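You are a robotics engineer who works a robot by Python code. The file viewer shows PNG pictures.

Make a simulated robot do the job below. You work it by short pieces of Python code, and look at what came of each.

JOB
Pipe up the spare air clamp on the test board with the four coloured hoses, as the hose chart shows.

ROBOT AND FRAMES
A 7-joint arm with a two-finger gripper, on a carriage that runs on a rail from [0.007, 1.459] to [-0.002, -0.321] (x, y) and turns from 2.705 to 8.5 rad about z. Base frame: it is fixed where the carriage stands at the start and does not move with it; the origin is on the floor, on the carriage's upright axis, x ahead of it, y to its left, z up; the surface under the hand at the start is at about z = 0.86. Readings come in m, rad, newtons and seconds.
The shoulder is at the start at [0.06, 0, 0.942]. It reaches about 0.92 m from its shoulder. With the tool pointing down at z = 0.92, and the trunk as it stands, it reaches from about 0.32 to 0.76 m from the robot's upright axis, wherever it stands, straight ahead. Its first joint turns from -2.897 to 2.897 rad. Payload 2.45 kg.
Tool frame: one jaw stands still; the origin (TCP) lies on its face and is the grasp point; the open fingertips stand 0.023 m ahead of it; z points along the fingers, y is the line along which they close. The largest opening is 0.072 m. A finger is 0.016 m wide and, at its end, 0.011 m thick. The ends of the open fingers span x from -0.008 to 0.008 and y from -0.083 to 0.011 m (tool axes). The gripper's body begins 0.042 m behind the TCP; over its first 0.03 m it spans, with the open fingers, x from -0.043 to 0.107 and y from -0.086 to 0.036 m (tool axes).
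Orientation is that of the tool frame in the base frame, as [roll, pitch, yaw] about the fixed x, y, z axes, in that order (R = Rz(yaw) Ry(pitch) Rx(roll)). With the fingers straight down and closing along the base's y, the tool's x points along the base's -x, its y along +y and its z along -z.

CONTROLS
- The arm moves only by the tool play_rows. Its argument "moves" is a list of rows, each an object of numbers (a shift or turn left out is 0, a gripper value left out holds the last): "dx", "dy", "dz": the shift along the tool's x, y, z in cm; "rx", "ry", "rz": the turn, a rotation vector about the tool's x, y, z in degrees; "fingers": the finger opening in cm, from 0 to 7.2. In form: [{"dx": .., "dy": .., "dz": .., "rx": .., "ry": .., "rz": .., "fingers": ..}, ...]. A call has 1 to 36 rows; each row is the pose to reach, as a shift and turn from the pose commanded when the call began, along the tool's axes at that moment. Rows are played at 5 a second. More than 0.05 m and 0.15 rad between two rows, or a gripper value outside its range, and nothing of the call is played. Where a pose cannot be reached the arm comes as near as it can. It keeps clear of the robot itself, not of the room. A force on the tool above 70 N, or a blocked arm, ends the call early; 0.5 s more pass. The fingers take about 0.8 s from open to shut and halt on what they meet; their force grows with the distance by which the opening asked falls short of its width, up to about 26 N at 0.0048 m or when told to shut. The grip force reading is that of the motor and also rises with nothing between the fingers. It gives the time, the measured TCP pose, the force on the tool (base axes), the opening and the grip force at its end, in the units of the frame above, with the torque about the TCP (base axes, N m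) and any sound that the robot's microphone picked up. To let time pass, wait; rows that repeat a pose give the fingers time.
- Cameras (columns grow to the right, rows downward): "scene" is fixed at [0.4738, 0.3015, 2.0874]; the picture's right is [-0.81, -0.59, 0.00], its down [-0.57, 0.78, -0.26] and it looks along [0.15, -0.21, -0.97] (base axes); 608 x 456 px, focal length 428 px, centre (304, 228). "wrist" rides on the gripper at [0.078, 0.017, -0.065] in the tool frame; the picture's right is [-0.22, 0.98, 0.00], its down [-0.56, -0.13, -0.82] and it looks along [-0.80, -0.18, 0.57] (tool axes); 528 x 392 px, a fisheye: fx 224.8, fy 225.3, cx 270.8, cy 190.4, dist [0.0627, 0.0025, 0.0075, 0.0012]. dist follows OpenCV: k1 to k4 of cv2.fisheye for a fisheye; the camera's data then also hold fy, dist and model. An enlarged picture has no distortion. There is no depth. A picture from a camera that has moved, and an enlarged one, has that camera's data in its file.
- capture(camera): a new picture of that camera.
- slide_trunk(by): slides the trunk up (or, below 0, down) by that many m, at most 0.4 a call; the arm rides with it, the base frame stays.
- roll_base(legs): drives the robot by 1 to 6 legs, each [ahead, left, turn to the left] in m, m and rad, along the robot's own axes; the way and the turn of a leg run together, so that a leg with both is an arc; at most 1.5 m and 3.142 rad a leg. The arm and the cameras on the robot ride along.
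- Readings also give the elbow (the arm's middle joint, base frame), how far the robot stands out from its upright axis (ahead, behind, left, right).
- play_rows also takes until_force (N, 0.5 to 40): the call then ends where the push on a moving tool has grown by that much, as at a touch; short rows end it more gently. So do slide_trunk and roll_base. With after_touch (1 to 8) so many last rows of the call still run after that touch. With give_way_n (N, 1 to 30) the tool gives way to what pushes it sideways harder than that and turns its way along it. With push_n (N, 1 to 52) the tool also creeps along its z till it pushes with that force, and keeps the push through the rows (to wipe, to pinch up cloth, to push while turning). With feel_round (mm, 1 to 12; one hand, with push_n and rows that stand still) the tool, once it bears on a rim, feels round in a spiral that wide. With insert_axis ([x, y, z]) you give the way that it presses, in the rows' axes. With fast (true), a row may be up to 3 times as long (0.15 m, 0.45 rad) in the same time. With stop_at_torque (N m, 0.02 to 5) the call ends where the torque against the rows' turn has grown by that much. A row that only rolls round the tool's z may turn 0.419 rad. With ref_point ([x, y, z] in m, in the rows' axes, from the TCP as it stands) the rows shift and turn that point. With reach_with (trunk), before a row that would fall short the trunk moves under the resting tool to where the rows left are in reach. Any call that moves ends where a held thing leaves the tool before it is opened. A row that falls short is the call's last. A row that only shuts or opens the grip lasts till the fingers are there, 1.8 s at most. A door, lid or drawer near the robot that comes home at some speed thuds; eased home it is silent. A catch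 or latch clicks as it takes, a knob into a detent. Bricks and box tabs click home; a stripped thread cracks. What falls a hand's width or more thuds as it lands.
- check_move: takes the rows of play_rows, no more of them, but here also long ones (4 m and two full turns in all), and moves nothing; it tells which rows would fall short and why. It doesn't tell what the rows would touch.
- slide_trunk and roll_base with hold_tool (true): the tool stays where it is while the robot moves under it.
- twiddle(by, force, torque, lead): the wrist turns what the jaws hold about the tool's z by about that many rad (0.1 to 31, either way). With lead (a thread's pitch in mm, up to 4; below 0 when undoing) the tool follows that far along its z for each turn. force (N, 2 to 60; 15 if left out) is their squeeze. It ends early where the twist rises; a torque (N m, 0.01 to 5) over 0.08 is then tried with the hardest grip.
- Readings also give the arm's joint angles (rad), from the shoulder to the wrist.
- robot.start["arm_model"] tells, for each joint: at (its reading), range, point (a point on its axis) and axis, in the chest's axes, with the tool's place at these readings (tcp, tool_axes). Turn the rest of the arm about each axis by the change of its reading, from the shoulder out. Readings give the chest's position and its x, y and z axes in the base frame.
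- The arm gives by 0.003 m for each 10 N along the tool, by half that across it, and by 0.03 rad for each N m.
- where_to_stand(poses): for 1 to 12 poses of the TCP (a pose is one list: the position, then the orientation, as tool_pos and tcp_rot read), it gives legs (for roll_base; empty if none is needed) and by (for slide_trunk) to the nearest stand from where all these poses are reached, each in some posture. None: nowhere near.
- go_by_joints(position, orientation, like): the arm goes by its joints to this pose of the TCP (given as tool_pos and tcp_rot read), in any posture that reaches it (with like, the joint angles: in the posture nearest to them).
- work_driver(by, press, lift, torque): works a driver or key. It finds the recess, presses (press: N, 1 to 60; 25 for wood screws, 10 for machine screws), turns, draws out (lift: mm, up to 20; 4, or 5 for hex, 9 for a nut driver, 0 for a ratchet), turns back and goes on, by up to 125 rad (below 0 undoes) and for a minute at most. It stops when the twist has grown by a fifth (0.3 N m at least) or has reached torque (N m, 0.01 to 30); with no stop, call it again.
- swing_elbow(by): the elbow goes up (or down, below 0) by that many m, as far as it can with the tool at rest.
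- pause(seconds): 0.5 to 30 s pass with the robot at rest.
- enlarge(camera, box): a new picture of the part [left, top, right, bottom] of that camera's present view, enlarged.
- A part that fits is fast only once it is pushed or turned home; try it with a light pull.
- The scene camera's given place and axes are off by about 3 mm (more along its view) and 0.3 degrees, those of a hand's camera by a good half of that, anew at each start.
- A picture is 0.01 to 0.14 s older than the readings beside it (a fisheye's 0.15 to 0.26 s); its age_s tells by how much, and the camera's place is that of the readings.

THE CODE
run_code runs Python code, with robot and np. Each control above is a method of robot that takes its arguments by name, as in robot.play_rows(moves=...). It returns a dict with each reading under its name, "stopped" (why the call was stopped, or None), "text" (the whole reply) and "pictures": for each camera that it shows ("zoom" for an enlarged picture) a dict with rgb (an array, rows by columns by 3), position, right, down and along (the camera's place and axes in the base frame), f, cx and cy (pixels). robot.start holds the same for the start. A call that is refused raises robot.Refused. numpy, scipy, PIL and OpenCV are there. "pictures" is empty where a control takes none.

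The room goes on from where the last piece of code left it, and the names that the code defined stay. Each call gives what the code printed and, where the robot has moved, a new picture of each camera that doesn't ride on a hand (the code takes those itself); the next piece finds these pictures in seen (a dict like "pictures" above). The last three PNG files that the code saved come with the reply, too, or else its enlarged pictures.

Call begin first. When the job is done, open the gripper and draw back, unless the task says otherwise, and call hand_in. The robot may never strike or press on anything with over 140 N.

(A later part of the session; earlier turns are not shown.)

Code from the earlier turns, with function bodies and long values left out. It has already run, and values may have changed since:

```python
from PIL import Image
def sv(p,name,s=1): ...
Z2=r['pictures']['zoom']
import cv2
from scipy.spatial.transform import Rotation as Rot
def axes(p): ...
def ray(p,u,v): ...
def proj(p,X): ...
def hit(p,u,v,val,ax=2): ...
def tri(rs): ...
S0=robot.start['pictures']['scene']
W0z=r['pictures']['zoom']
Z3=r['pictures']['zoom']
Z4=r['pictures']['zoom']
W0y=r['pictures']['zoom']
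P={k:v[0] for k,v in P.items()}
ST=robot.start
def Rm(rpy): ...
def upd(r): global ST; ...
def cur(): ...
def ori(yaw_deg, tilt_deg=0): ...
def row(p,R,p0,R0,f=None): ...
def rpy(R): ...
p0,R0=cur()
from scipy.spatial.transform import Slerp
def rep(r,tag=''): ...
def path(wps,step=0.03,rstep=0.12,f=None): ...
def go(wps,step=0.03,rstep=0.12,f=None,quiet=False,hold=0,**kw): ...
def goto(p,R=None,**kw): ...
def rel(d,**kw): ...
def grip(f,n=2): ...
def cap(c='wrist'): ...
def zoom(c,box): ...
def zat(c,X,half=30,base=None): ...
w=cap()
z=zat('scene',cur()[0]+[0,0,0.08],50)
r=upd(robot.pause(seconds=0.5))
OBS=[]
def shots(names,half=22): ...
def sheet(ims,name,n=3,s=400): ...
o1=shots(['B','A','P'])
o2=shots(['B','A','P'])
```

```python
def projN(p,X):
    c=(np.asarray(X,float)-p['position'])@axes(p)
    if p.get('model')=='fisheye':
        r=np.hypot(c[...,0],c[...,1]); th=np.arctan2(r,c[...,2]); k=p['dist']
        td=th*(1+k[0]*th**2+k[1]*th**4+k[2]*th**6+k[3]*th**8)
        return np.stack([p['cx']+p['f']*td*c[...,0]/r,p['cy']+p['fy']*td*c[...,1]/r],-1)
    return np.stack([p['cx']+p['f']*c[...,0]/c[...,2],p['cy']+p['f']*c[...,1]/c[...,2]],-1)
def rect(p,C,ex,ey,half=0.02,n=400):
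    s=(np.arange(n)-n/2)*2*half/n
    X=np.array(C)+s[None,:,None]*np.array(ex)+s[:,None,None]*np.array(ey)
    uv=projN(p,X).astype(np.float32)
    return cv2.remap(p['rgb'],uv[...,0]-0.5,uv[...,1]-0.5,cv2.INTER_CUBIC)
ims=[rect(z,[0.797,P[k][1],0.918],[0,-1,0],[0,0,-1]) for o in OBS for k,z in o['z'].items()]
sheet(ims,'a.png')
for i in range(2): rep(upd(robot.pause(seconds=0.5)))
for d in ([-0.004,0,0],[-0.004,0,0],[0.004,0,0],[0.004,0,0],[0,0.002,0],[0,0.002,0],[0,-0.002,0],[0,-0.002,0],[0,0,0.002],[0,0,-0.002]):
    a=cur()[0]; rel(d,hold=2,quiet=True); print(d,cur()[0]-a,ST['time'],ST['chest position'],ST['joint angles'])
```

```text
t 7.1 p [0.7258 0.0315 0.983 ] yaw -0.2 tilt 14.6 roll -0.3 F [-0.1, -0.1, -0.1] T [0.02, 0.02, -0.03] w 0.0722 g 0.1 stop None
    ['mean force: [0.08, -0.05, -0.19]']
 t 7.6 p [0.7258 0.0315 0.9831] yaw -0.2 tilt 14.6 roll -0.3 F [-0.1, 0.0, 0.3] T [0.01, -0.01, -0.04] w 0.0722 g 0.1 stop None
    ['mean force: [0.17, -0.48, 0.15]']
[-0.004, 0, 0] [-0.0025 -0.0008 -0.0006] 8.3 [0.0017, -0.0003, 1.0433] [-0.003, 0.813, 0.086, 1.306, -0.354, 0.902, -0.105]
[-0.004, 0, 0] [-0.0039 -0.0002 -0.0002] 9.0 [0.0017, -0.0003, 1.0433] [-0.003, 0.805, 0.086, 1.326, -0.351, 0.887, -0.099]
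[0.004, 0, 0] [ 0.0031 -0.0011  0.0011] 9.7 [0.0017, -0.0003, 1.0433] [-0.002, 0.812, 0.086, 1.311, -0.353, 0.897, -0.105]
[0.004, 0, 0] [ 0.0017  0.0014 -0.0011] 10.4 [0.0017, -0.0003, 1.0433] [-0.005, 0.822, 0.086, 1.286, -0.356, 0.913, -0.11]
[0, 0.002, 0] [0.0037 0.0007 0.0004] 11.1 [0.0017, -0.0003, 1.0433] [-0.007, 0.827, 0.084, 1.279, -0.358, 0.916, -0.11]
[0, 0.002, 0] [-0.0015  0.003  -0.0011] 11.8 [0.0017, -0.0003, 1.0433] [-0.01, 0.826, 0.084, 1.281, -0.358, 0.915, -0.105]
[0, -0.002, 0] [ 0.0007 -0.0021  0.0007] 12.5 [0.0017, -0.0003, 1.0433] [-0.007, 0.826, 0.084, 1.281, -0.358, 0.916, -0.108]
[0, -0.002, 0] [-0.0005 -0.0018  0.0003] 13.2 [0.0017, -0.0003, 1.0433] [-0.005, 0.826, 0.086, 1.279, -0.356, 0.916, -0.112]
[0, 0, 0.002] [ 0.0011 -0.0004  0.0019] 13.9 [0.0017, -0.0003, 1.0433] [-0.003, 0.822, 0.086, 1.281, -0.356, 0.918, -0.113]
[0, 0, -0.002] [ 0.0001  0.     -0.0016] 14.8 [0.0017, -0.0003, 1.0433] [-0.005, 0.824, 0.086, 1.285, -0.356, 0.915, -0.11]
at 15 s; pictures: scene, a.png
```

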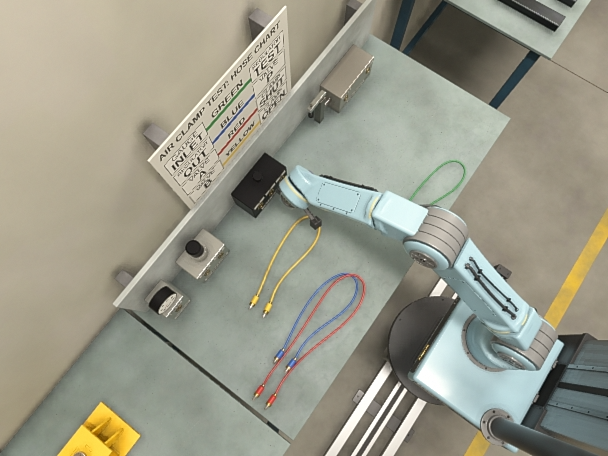

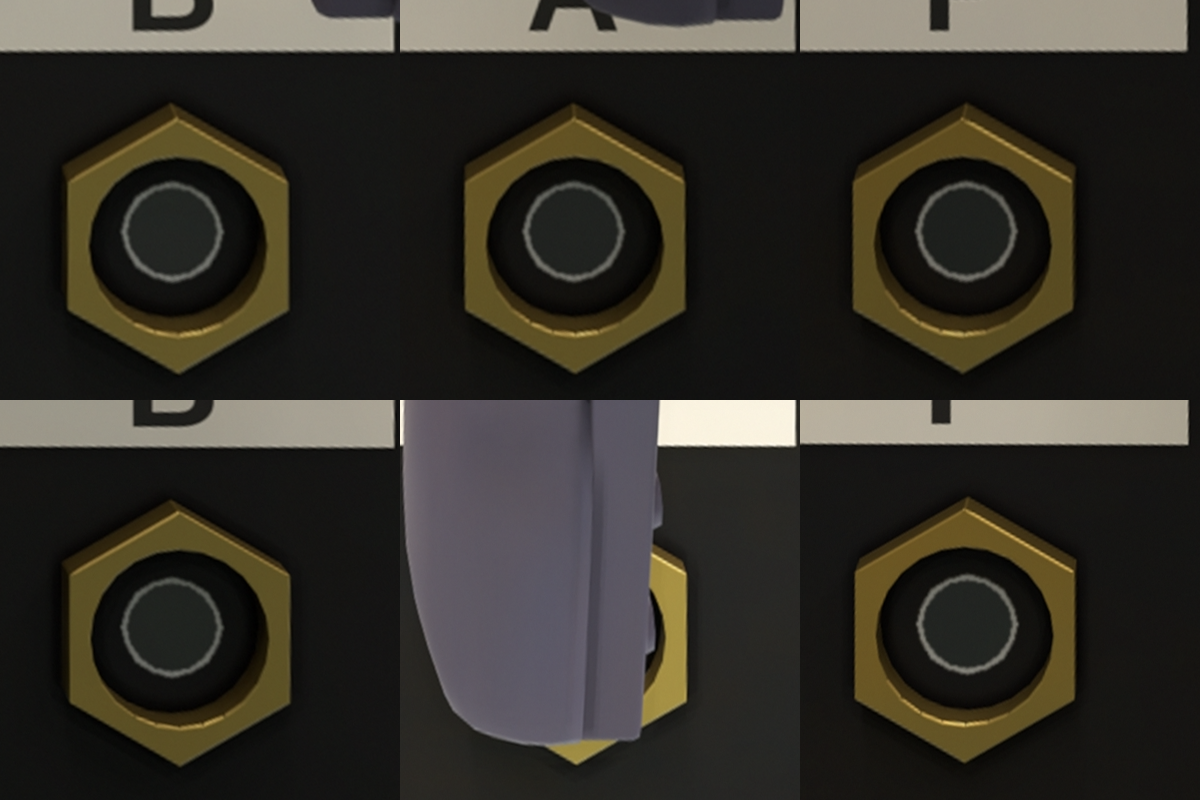

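```python
from scipy.optimize import least_squares
from scipy import ndimage as ndi
def find_hole(z,C,search=0.006,dbg=False):
    half=0.02;n=400;px=2*half/n
    im=rect(z,C,[0,-1,0],[0,0,-1],half,n); g=cv2.GaussianBlur(im.astype(np.float32).mean(2),(0,0),1.0)
    yy,xx=np.mgrid[-70:71,-70:71]; rr=np.hypot(xx,yy)*px
    k=np.exp(-((rr-0.0049)/0.00025)**2); k/=k.sum(); k2=((rr<0.0042)&(rr>0.002)).astype(float); k2/=k2.sum()
    sc=cv2.filter2D(g,-1,(k-k2).astype(np.float32))
    # penalise texture inside the hole
    m=cv2.filter2D(g,-1,k2.astype(np.float32)); sd=np.sqrt(np.maximum(cv2.filter2D(g*g,-1,k2.astype(np.float32))-m*m,0))
    sc=sc-2*sd
    s=int(search/px); sub=sc[200-s:200+s+1,200-s:200+s+1]; j,i=np.unravel_index(sub.argmax(),sub.shape)
    X=np.array(C)+np.array([0,-(i-s)*px,-(j-s)*px])
    im=im.copy(); cv2.circle(im,(200+i-s,200+j-s),49,(255,0,0),1)
    return X,float(sub.max()),im
for k,y in dict(B=-0.0243,A=0.026,P=0.0762).items(): P[k]=np.array([0.797,y,0.915])
for k in ('OPEN','SHUT','TEST','OUT','INLET'): P[k]=np.array([0.797,P[k][1]+0.0025,0.915])
for pos,yw,tl in [([0.73,0.06,0.945],0,15),([0.72,0.0,0.96],35,10),([0.72,0.07,0.96],-35,10),([0.73,0.03,1.04],0,-8),([0.66,0.05,0.95],0,22),([0.68,0.12,1.0],0,10),([0.68,-0.08,1.0],0,10)]:
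    goto(pos,ori(yw,tl),hold=2); upd(robot.pause(seconds=0.5)); shots(['B','A','P'])
ims=[];D=[]
for i,o in enumerate(OBS):
    for k,z in o['z'].items():
        X,s,im=find_hole(z,P[k]); print(i,k,X,round(s,1)); ims.append(im); D.append((i,k,z,projN(z,X),s))
sheet(ims,'a.png',6,200)
```

```text
t 16.0 p [0.7299 0.0599 0.9433] yaw -0.3 tilt 15.0 roll 0.2 F [-0.3, 0.2, -0.5] T [0.03, 0.0, 0.0] w 0.0722 g 0.1 stop None
    ['mean force: [0.26, 0.18, -0.29]', "joints allow a turn about the tool's z of: [4.189, -3.316]"]
 t 18.2 p [ 0.7204 -0.0001  0.9613] yaw 35.2 tilt 10.1 roll -0.0 F [0.9, 0.6, 0.1] T [-0.02, 0.0, 0.03] w 0.0722 g 0.0 stop None
    ['mean force: [0.15, 0.0, -0.08]', "joints allow a turn about the tool's z of: [5.411, -2.443]"]
 t 21.4 p [0.7218 0.0699 0.9607] yaw -34.9 tilt 10.1 roll 0.1 F [-0.1, 0.0, -0.1] T [0.01, -0.01, 0.0] w 0.0722 g 0.1 stop None
    ['mean force: [-0.21, 0.03, 0.05]', "joints allow a turn about the tool's z of: [4.014, -3.84]"]
 t 23.8 p [0.729  0.0293 1.0404] yaw -0.1 tilt -8.0 roll -0.2 F [0.3, -0.4, 0.9] T [0.01, 0.03, -0.04] w 0.0722 g 0.1 stop None
    ['mean force: [-0.03, 0.07, 0.95]', "joints allow a turn about the tool's z of: [4.538, -2.443]"]
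 t 25.9 p [0.6605 0.052  0.9519] yaw 0.1 tilt 21.8 roll 0.0 F [-0.1, -0.2, -0.6] T [0.0, -0.01, 0.01] w 0.0722 g 0.0 stop None
    ['mean force: [-0.04, -0.12, -0.57]', "joints allow a turn about the tool's z of: [4.189, -3.665]"]
 t 27.6 p [0.6778 0.1191 1.    ] yaw -0.1 tilt 10.3 roll 0.2 F [0.3, -0.4, -0.3] T [-0.03, 0.0, 0.0] w 0.0722 g 0.0 stop None
    ['mean force: [-0.17, 0.16, 0.88]', "joints allow a turn about the tool's z of: [4.712, -3.316]"]
 t 29.9 p [ 0.6784 -0.0799  0.9989] yaw -0.2 tilt 10.0 roll 0.0 F [-0.3, 0.2, 0.2] T [0.03, 0.0, -0.01] w 0.0722 g 0.1 stop None
    ['mean force: [0.36, -0.47, 0.3]', "joints allow a turn about the tool's z of: [5.061, -2.967]"]
0 B [ 0.797  -0.0243  0.9149] 24.7
0 A [0.797  0.026  0.9149] 23.9
0 P [0.797  0.0763 0.9149] 27.3
1 B [ 0.797  -0.0243  0.9153] 20.3
1 A [0.797  0.0303 0.909 ] -0.3
1 P [0.797  0.0762 0.9157] 27.0
2 B [ 0.797  -0.0242  0.9156] 30.6
2 A [0.797  0.0259 0.9157] 22.3
2 P [0.797  0.0759 0.9158] 26.1
3 B [ 0.797  -0.0242  0.9149] 20.6
3 A [0.797  0.0257 0.9149] 30.7
3 P [0.797  0.0755 0.915 ] 20.9
4 B [ 0.797  -0.024   0.9164] 20.0
4 A [0.797  0.0246 0.92  ] -0.5
4 P [0.797  0.0758 0.9167] 13.3
5 B [ 0.797  -0.0234  0.917 ] 4.7
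5 A [0.797  0.0222 0.921 ] -0.9
5 P [0.797  0.0758 0.9176] 9.7
6 B [ 0.797  -0.0243  0.9148] 22.9
6 A [0.797  0.0262 0.9148] 1.5
6 P [0.797  0.076  0.9149] 33.5
7 B [ 0.797  -0.024   0.9158] 22.9
7 A [0.797  0.0261 0.9158] 20.9
7 P [0.797  0.0761 0.9158] 17.2
8 B [ 0.797  -0.0239  0.9164] 20.5
8 A [0.797  0.0259 0.9164] 20.3
8 P [0.797  0.0756 0.9165] 19.7
at 30 s; pictures: scene, a.png
```

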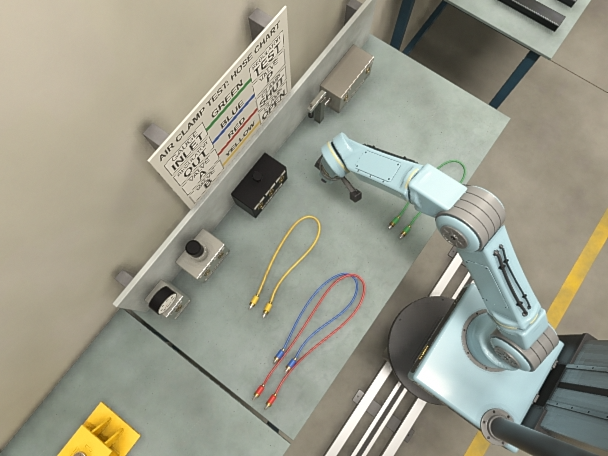

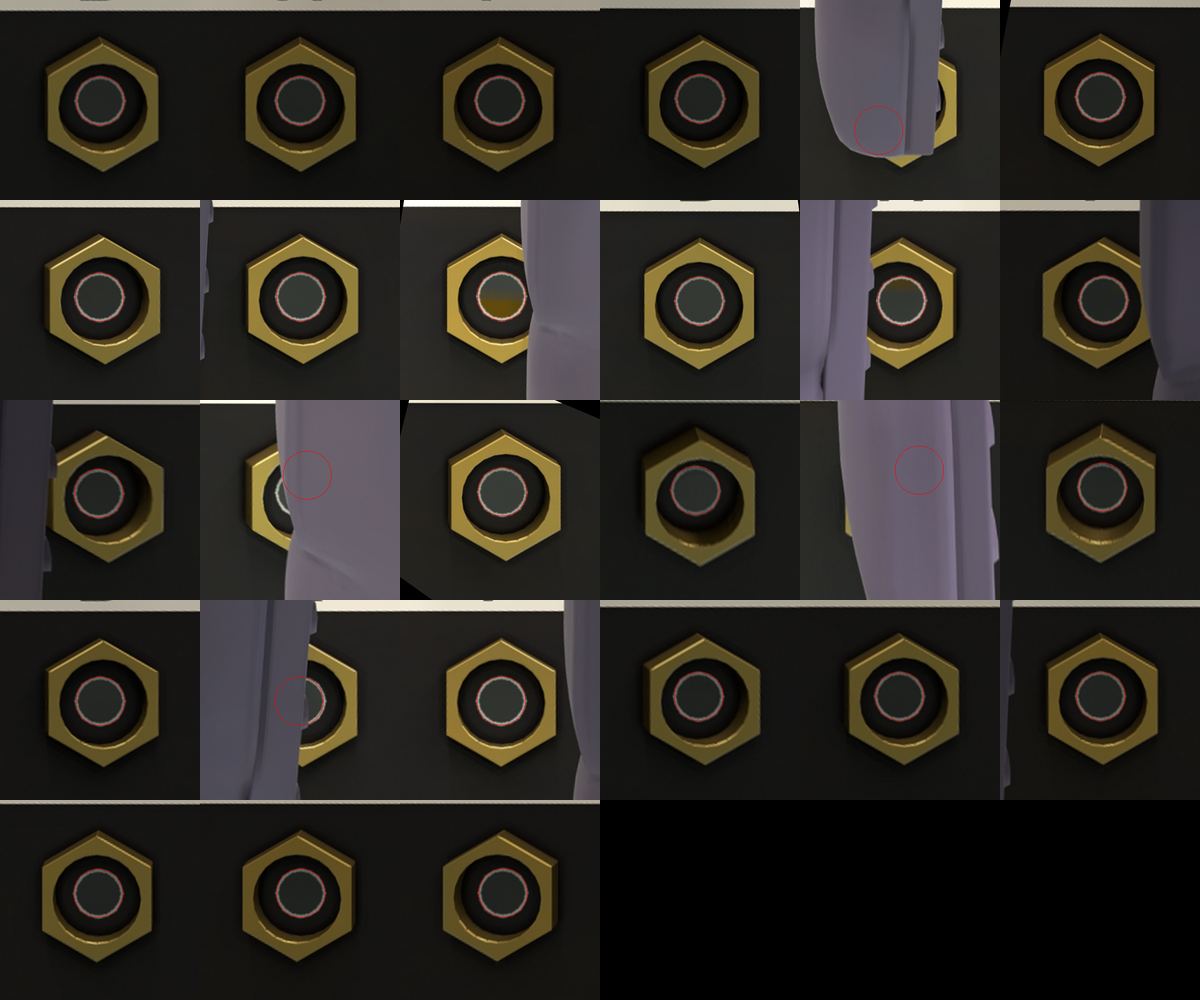

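```python
def corr(p,c):
    q=dict(p); A=axes(p); A2=A@Rot.from_rotvec(c[3:6]).as_matrix()
    q['position']=np.array(p['position'])+A@c[:3]; q['right'],q['down'],q['along']=A2[:,0],A2[:,1],A2[:,2]; return q
G=[d for d in D if d[4]>1]
ks=['B','A','P']
def res(x):
    out=[]
    for i,k,z,uv,s in G:
        X=x[6+3*ks.index(k):9+3*ks.index(k)]; q=corr(z,x[:6]); o,d=ray(q,*uv)
        e=(X-o)-d*((X-o)@d); out+=list(e/0.0004)
    out+=list(x[:3]/0.002)+list(x[3:6]/0.003)
    return np.array(out)
sol=least_squares(res,np.r_[np.zeros(6),np.concatenate([P[k] for k in ks])]); x=sol.x
print(x[:6],x[6:].reshape(3,3)); print((res(x)[:-6].reshape(-1,3)*0.4).round(2))
cov=np.linalg.inv(sol.jac.T@sol.jac); print(np.sqrt(np.diag(cov)))
CAL=x[:6].copy()
for i,k in enumerate(ks): P[k]=x[6+3*i:9+3*i].copy()
```

```text
[-0.0015 -0.0032  0.0019 -0.0013 -0.0011 -0.0025] [[ 0.7968 -0.0257  0.9125]
 [ 0.7975  0.0242  0.912 ]
 [ 0.7975  0.0742  0.9119]]
[[ 0.21  0.18  0.18]
 [ 0.28  0.12  0.31]
 [ 0.34 -0.16  0.37]
 [ 0.07  0.06  0.06]
 [-0.01 -0.26 -0.08]
 [-0.13 -0.18 -0.04]
 [-0.09  0.03 -0.22]
 [-0.1  -0.09 -0.21]
 [ 0.09 -0.14  0.13]
 [ 0.05  0.08  0.14]
 [-0.09  0.3   0.19]
 [ 0.21  0.28 -0.17]
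 [ 0.04  0.38 -0.17]
 [-0.11 -0.03 -0.06]
 [ 0.02 -0.08  0.  ]
 [ 0.09 -0.14  0.52]
 [ 0.05 -0.31  0.36]
 [ 0.1  -0.08  0.35]
 [-0.22 -0.04 -0.3 ]
 [-0.12  0.14 -0.31]
 [-0.12 -0.02 -0.18]
 [-0.21  0.01 -0.32]
 [-0.16 -0.06 -0.29]
 [-0.18  0.02 -0.26]]
[0.0006 0.001  0.0006 0.002  0.0018 0.0013 0.0004 0.0006 0.001  0.0005 0.0006 0.001  0.0004 0.0006 0.001 ]
at 30 s; pictures: none, as the robot has not moved
```

```python
def T2W(t):
    p,R=cur(); return p+np.asarray(t)@R.T
def draw(z,pts,col,im=None,closed=False,s=2):
    if im is None: im=cv2.resize(z['rgb'],None,fx=s,fy=s,interpolation=cv2.INTER_CUBIC)
    uv=projN(z,np.array(pts))*s
    cv2.polylines(im,[np.round((uv-0.5)*16).astype(np.int32)],closed,col,1,cv2.LINE_AA,4); return im
grip(2.0,4)
w=cap(); z=zat('wrist',T2W([0,-0.008,0.008]),60,w)
im=None
for c,col in((np.zeros(6),(255,0,0)),(CAL,(0,255,0))):
    q=corr(z,c); g=ST['gripper_width']
    for y in (0,-g):
        im=draw(q,T2W([[0.008,y,-0.02],[0.008,y,0.023],[-0.008,y,0.023],[-0.008,y,-0.02]]),col,im)
Image.fromarray(im).save('a.png')
```

```text
grip t 31.8 p [ 0.6777 -0.0794  1.0002] yaw -0.1 tilt 9.6 roll -0.3 F [0.5, 0.3, 0.6] T [-0.01, 0.02, -0.01] w 0.0196 g 0.1 stop None
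    ['mean force: [0.11, 0.01, -0.08]', "joints allow a turn about the tool's z of: [5.061, -2.967]"]
at 32 s; pictures: scene, a.png
```

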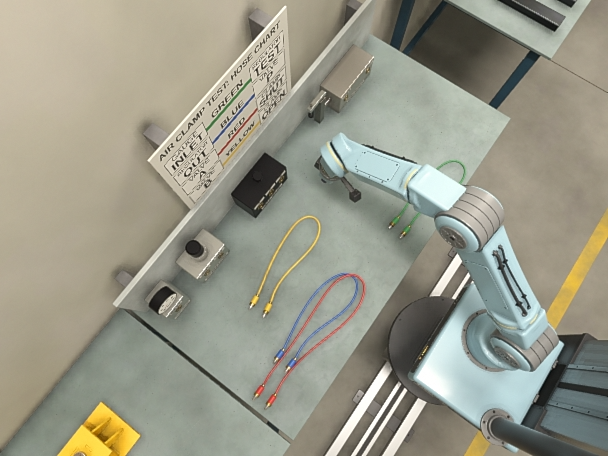

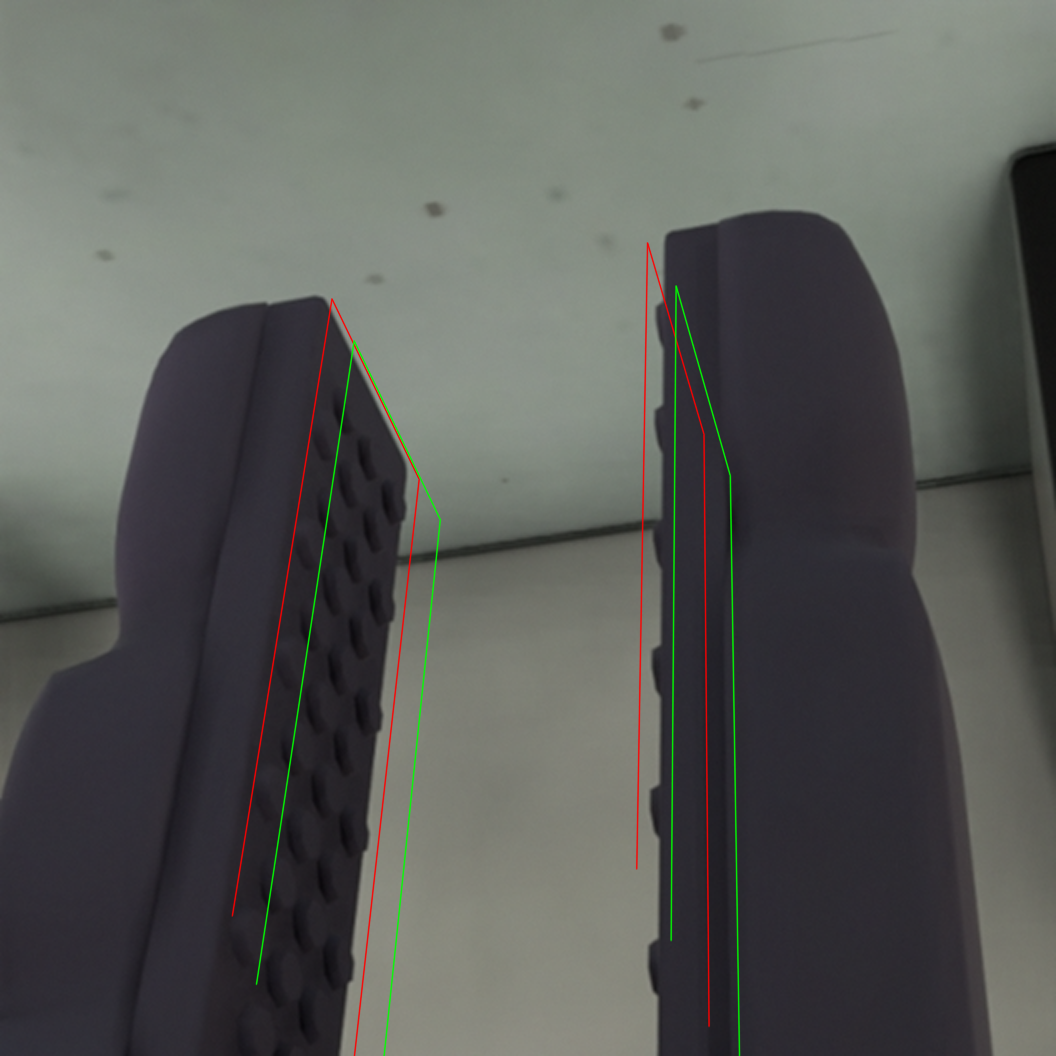

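```python
CAL=np.zeros(6)
for k,y in dict(B=-0.0242,A=0.0259,P=0.076).items(): P[k]=np.array([0.797,y,0.9153])
p0,R0=cur()
Ra=ori(20,80); Rb=Ra@Rot.from_euler('z',80,degrees=True).as_matrix()
print(robot.check_move(moves=[row(np.array([0.62,0.05,1.15]),ori(10,20),p0,R0),row(np.array([0.66,0.2,1.3]),Ra,p0,R0),row(np.array([0.66,0.2,1.3]),Rb,p0,R0)])['text'])
z=zoom('scene',[135,270,205,340]); sv(z,'a.png',1.5); Z5=z
```

```text
every row is in reach
at 32 s; pictures: scene, a.png
```

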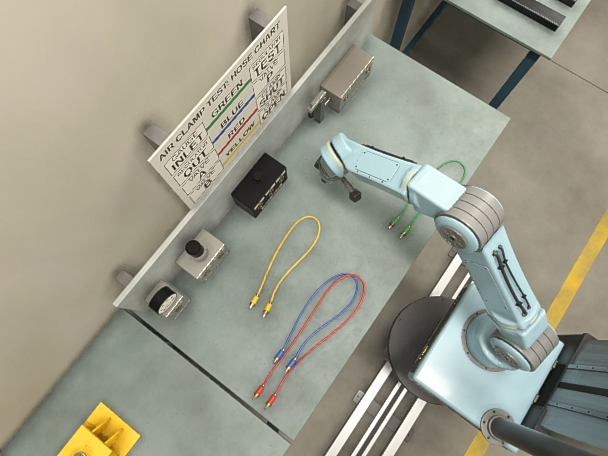

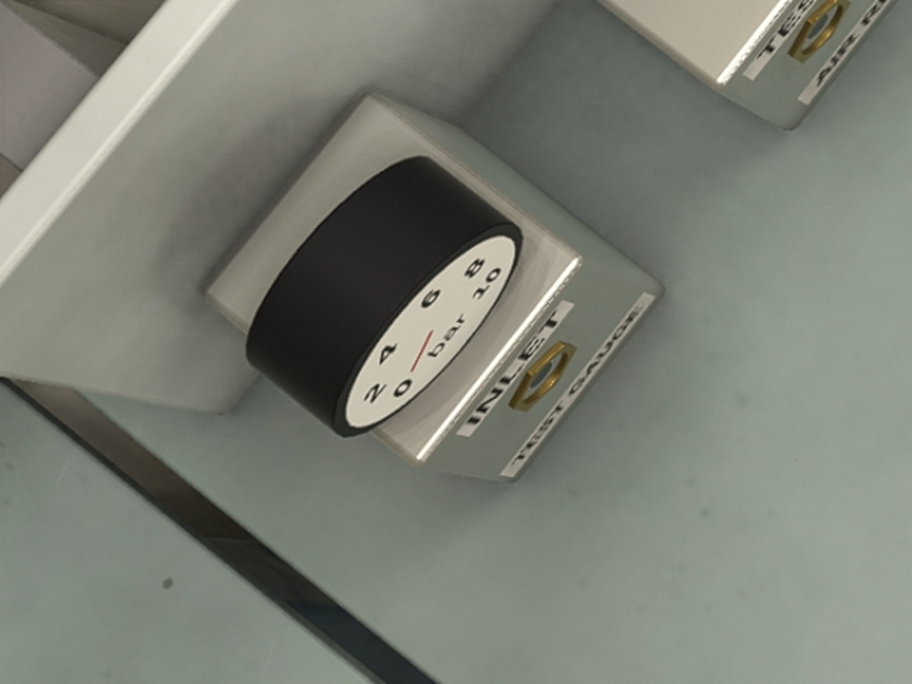

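```python
print('dial',tri([ray(Z5,432/1.5,332/1.5),ray(W0z,972/2,524/2)]))
go([([0.62,0.05,1.15],ori(10,20)),([0.66,0.2,1.3],Ra)],hold=2)
print(ST['joint angles'])
za=zat('scene',T2W([0.0,-0.02,-0.06]),60); 
pa,Raa=cur()
ima=rect(za,T2W([0,-0.02,-0.05]),Raa[:,1],-Raa[:,2],0.1,600)
goto([0.66,0.2,1.3],Rb,hold=2,rstep=0.14)
zb=zat('scene',T2W([0.02,0,-0.06]),60)
pb,Rbb=cur()
imb=rect(zb,T2W([0.02,-0.0,-0.05]),Rbb[:,0],-Rbb[:,2],0.1,600)
print('view dirs in tool',Raa.T@(pa-S0['position'])/np.linalg.norm(pa-S0['position']),Rbb.T@(pb-S0['position'])/np.linalg.norm(pb-S0['position']))
sheet([za,zb],'a.png',2,700); sheet([ima,imb],'b.png',2,600)
```

```text
dial (array([0.804 , 0.4339, 0.9863]), [0.004731463714606145, 0.004731463714606212])
 t 35.5 p [0.6601 0.1965 1.299 ] yaw 19.8 tilt 80.2 roll 0.0 F [1.0, 0.0, 0.4] T [-0.01, -0.01, 0.03] w 0.0196 g 0.1 stop None
    ['mean force: [0.02, 0.12, 0.6]', "joints allow a turn about the tool's z of: [4.887, -6.109]"]
[-0.145, 0.265, 0.201, 1.726, 0.079, -0.281, 0.01]
 t 38.1 p [0.6601 0.2031 1.3007] yaw -24.7 tilt 9.7 roll 75.9 F [-0.3, -0.4, 0.2] T [0.01, 0.01, 0.01] w 0.0196 g 0.1 stop None
    ['mean force: [-0.13, 0.15, 0.2]', "joints allow a turn about the tool's z of: [3.491, -6.283]"]
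view dirs in tool [ 0.9216 -0.1986  0.3334] [-0.0316 -0.9404  0.3386]
at 38 s; pictures: scene, a.png, b.png
```

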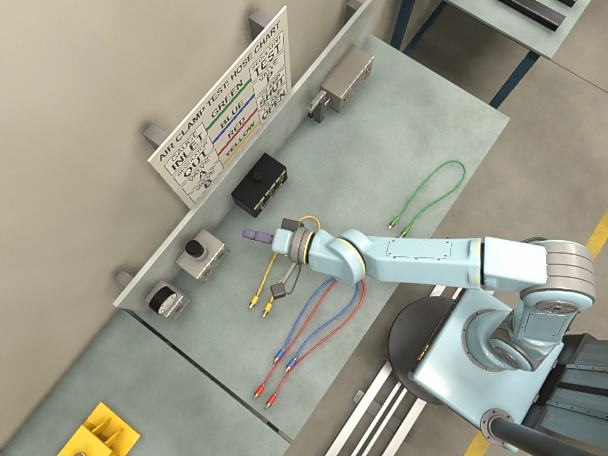

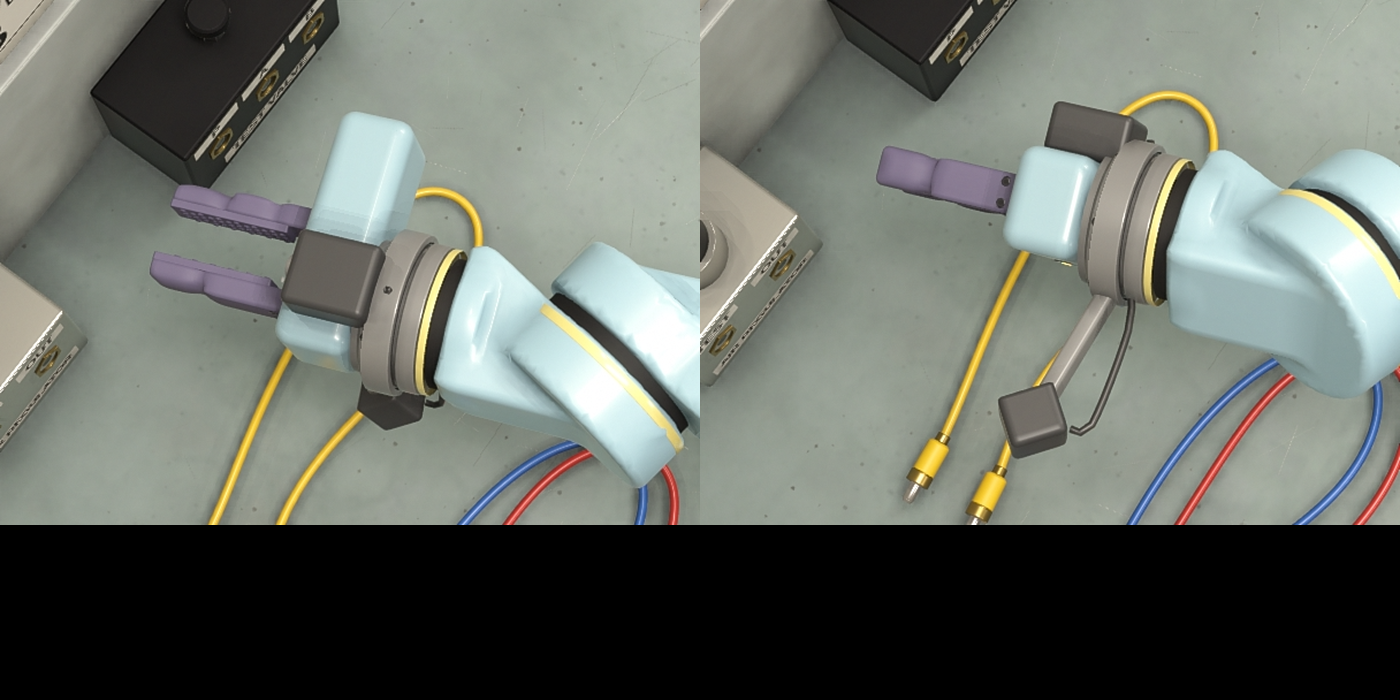

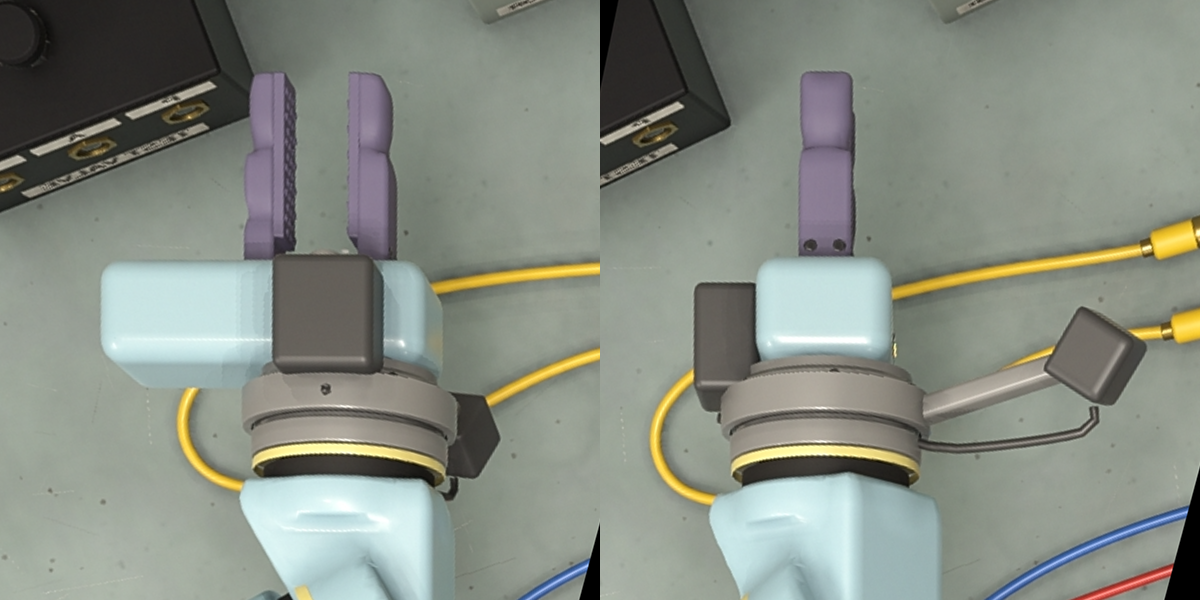

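```python
go([([0.66,0.2,1.3],Ra),([0.62,0.1,1.15],ori(10,20))],rstep=0.14,f=3.0)
def base(dy,**kw):
    r=upd(robot.roll_base(legs=[[0,float(dy),0]],**kw)); rep(r,'base'); print('  base at',r['robot x, y, heading']); return r
base(0.12)
goto([0.64,0.37,0.95],ori(98,10),hold=3); print(ST['joint angles'],ST['elbow'])
upd(robot.pause(seconds=0.5))
w=cap(); sv(w,'a.png',2)
zA=zat('wrist',[0.63,0.295,0.868],70,w); sv(zA,'b.png',2)
```

```text
t 42.2 p [0.623  0.0985 1.1497] yaw 9.7 tilt 20.2 roll 0.1 F [-0.1, 0.4, -0.4] T [0.01, -0.02, -0.02] w 0.0297 g 0.0 stop None
    ["joints allow a turn about the tool's z of: [5.061, -3.142]"]
base t 43.6 p [0.6243 0.2144 1.1498] yaw 9.6 tilt 20.2 roll 0.1 F [1.2, 0.7, 0.3] T [0.0, 0.03, -0.01] w 0.0297 g 0.1 stop None
  base at [0.0012, 0.1145, -0.003]
 t 46.9 p [0.638  0.369  0.9504] yaw 98.3 tilt 10.0 roll 0.1 F [0.2, -0.2, 0.4] T [0.03, 0.0, -0.03] w 0.0297 g 0.1 stop None
    ['mean force: [0.06, 0.42, -0.5]', "joints allow a turn about the tool's z of: [6.283, -1.745]"]
[-0.127, 0.899, 0.449, 1.306, -0.524, 1.117, -1.485] [0.3958, 0.1764, 1.2658]
at 47 s; pictures: scene, a.png, b.png
```

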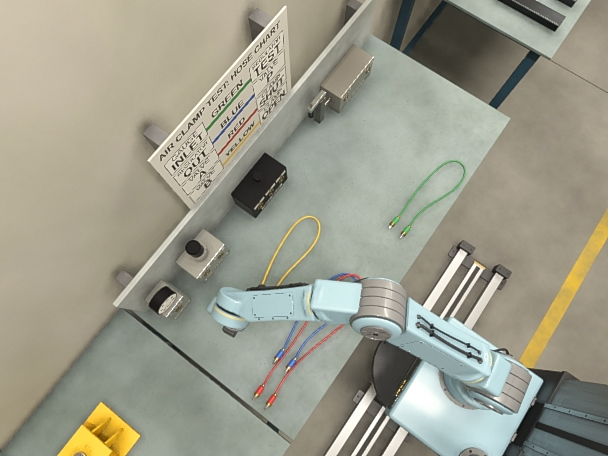

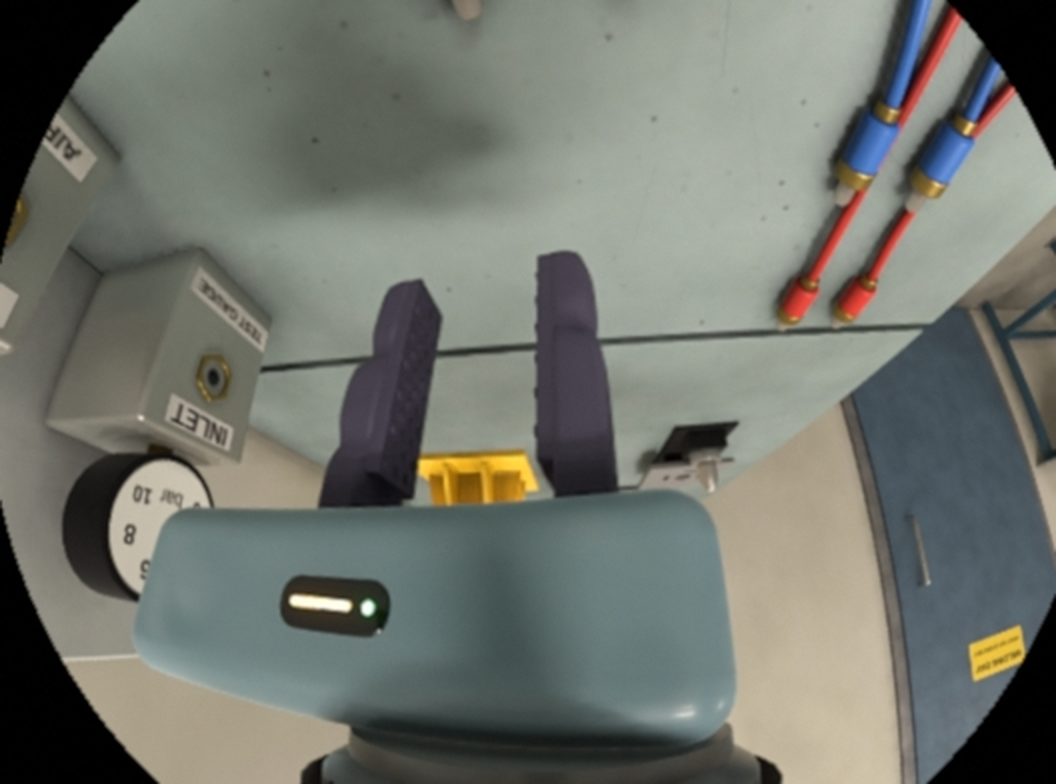

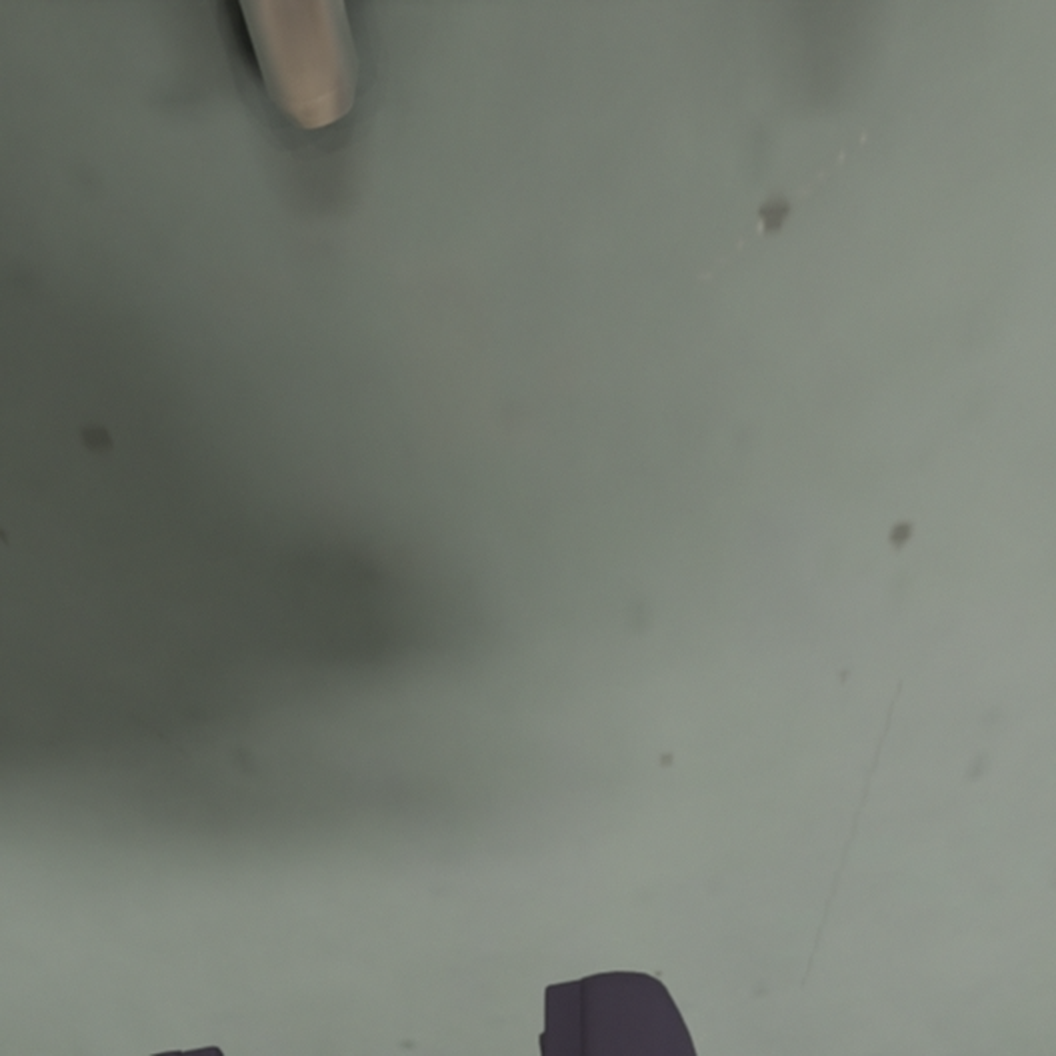

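```python
def look(X,half=45):
    upd(robot.pause(seconds=0.5)); w=cap(); return zat('wrist',X,half,w)
Y1=np.array([0.652,0.297,0.868])
V=[]
for pos,yw,tl in [([0.645,0.32,0.93],98,0),([0.68,0.30,0.93],98,0),([0.62,0.30,0.93],98,0),([0.645,0.288,0.915],98,20)]:
    goto(pos,ori(yw,tl),hold=1); V.append(look(Y1))
sheet(V,'a.png',2,600)
sheet([rect(z,Y1,[np.sin(np.radians(98.8)),-np.cos(np.radians(98.8)),0],[-np.cos(np.radians(98.8)),-np.sin(np.radians(98.8)),0],0.035,700) for z in V],'b.png',2,700)
```

```text
t 48.3 p [0.6463 0.321  0.9288] yaw 97.8 tilt 0.3 roll -0.3 F [0.1, 0.2, 0.4] T [0.03, 0.0, -0.04] w 0.0297 g 0.0 stop None
    ["joints allow a turn about the tool's z of: [6.283, -1.745]"]
 t 49.7 p [0.68   0.3002 0.9323] yaw 98.1 tilt 0.2 roll 0.3 F [-0.4, 0.0, 0.9] T [-0.01, 0.04, 0.0] w 0.0297 g 0.1 stop None
    ["joints allow a turn about the tool's z of: [6.283, -1.571]"]
 t 51.1 p [0.6223 0.3004 0.9296] yaw 98.1 tilt -0.3 roll -0.0 F [0.1, -0.2, -0.8] T [0.0, -0.02, 0.03] w 0.0297 g 0.0 stop None
    ["joints allow a turn about the tool's z of: [6.283, -1.745]"]
 t 52.8 p [0.6449 0.2874 0.9136] yaw 98.0 tilt 19.9 roll 0.2 F [-0.2, 0.0, -0.2] T [0.0, -0.01, -0.03] w 0.0297 g 0.1 stop None
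    ["joints allow a turn about the tool's z of: [6.283, -1.745]"]
at 53 s; pictures: scene, a.png, b.png
```

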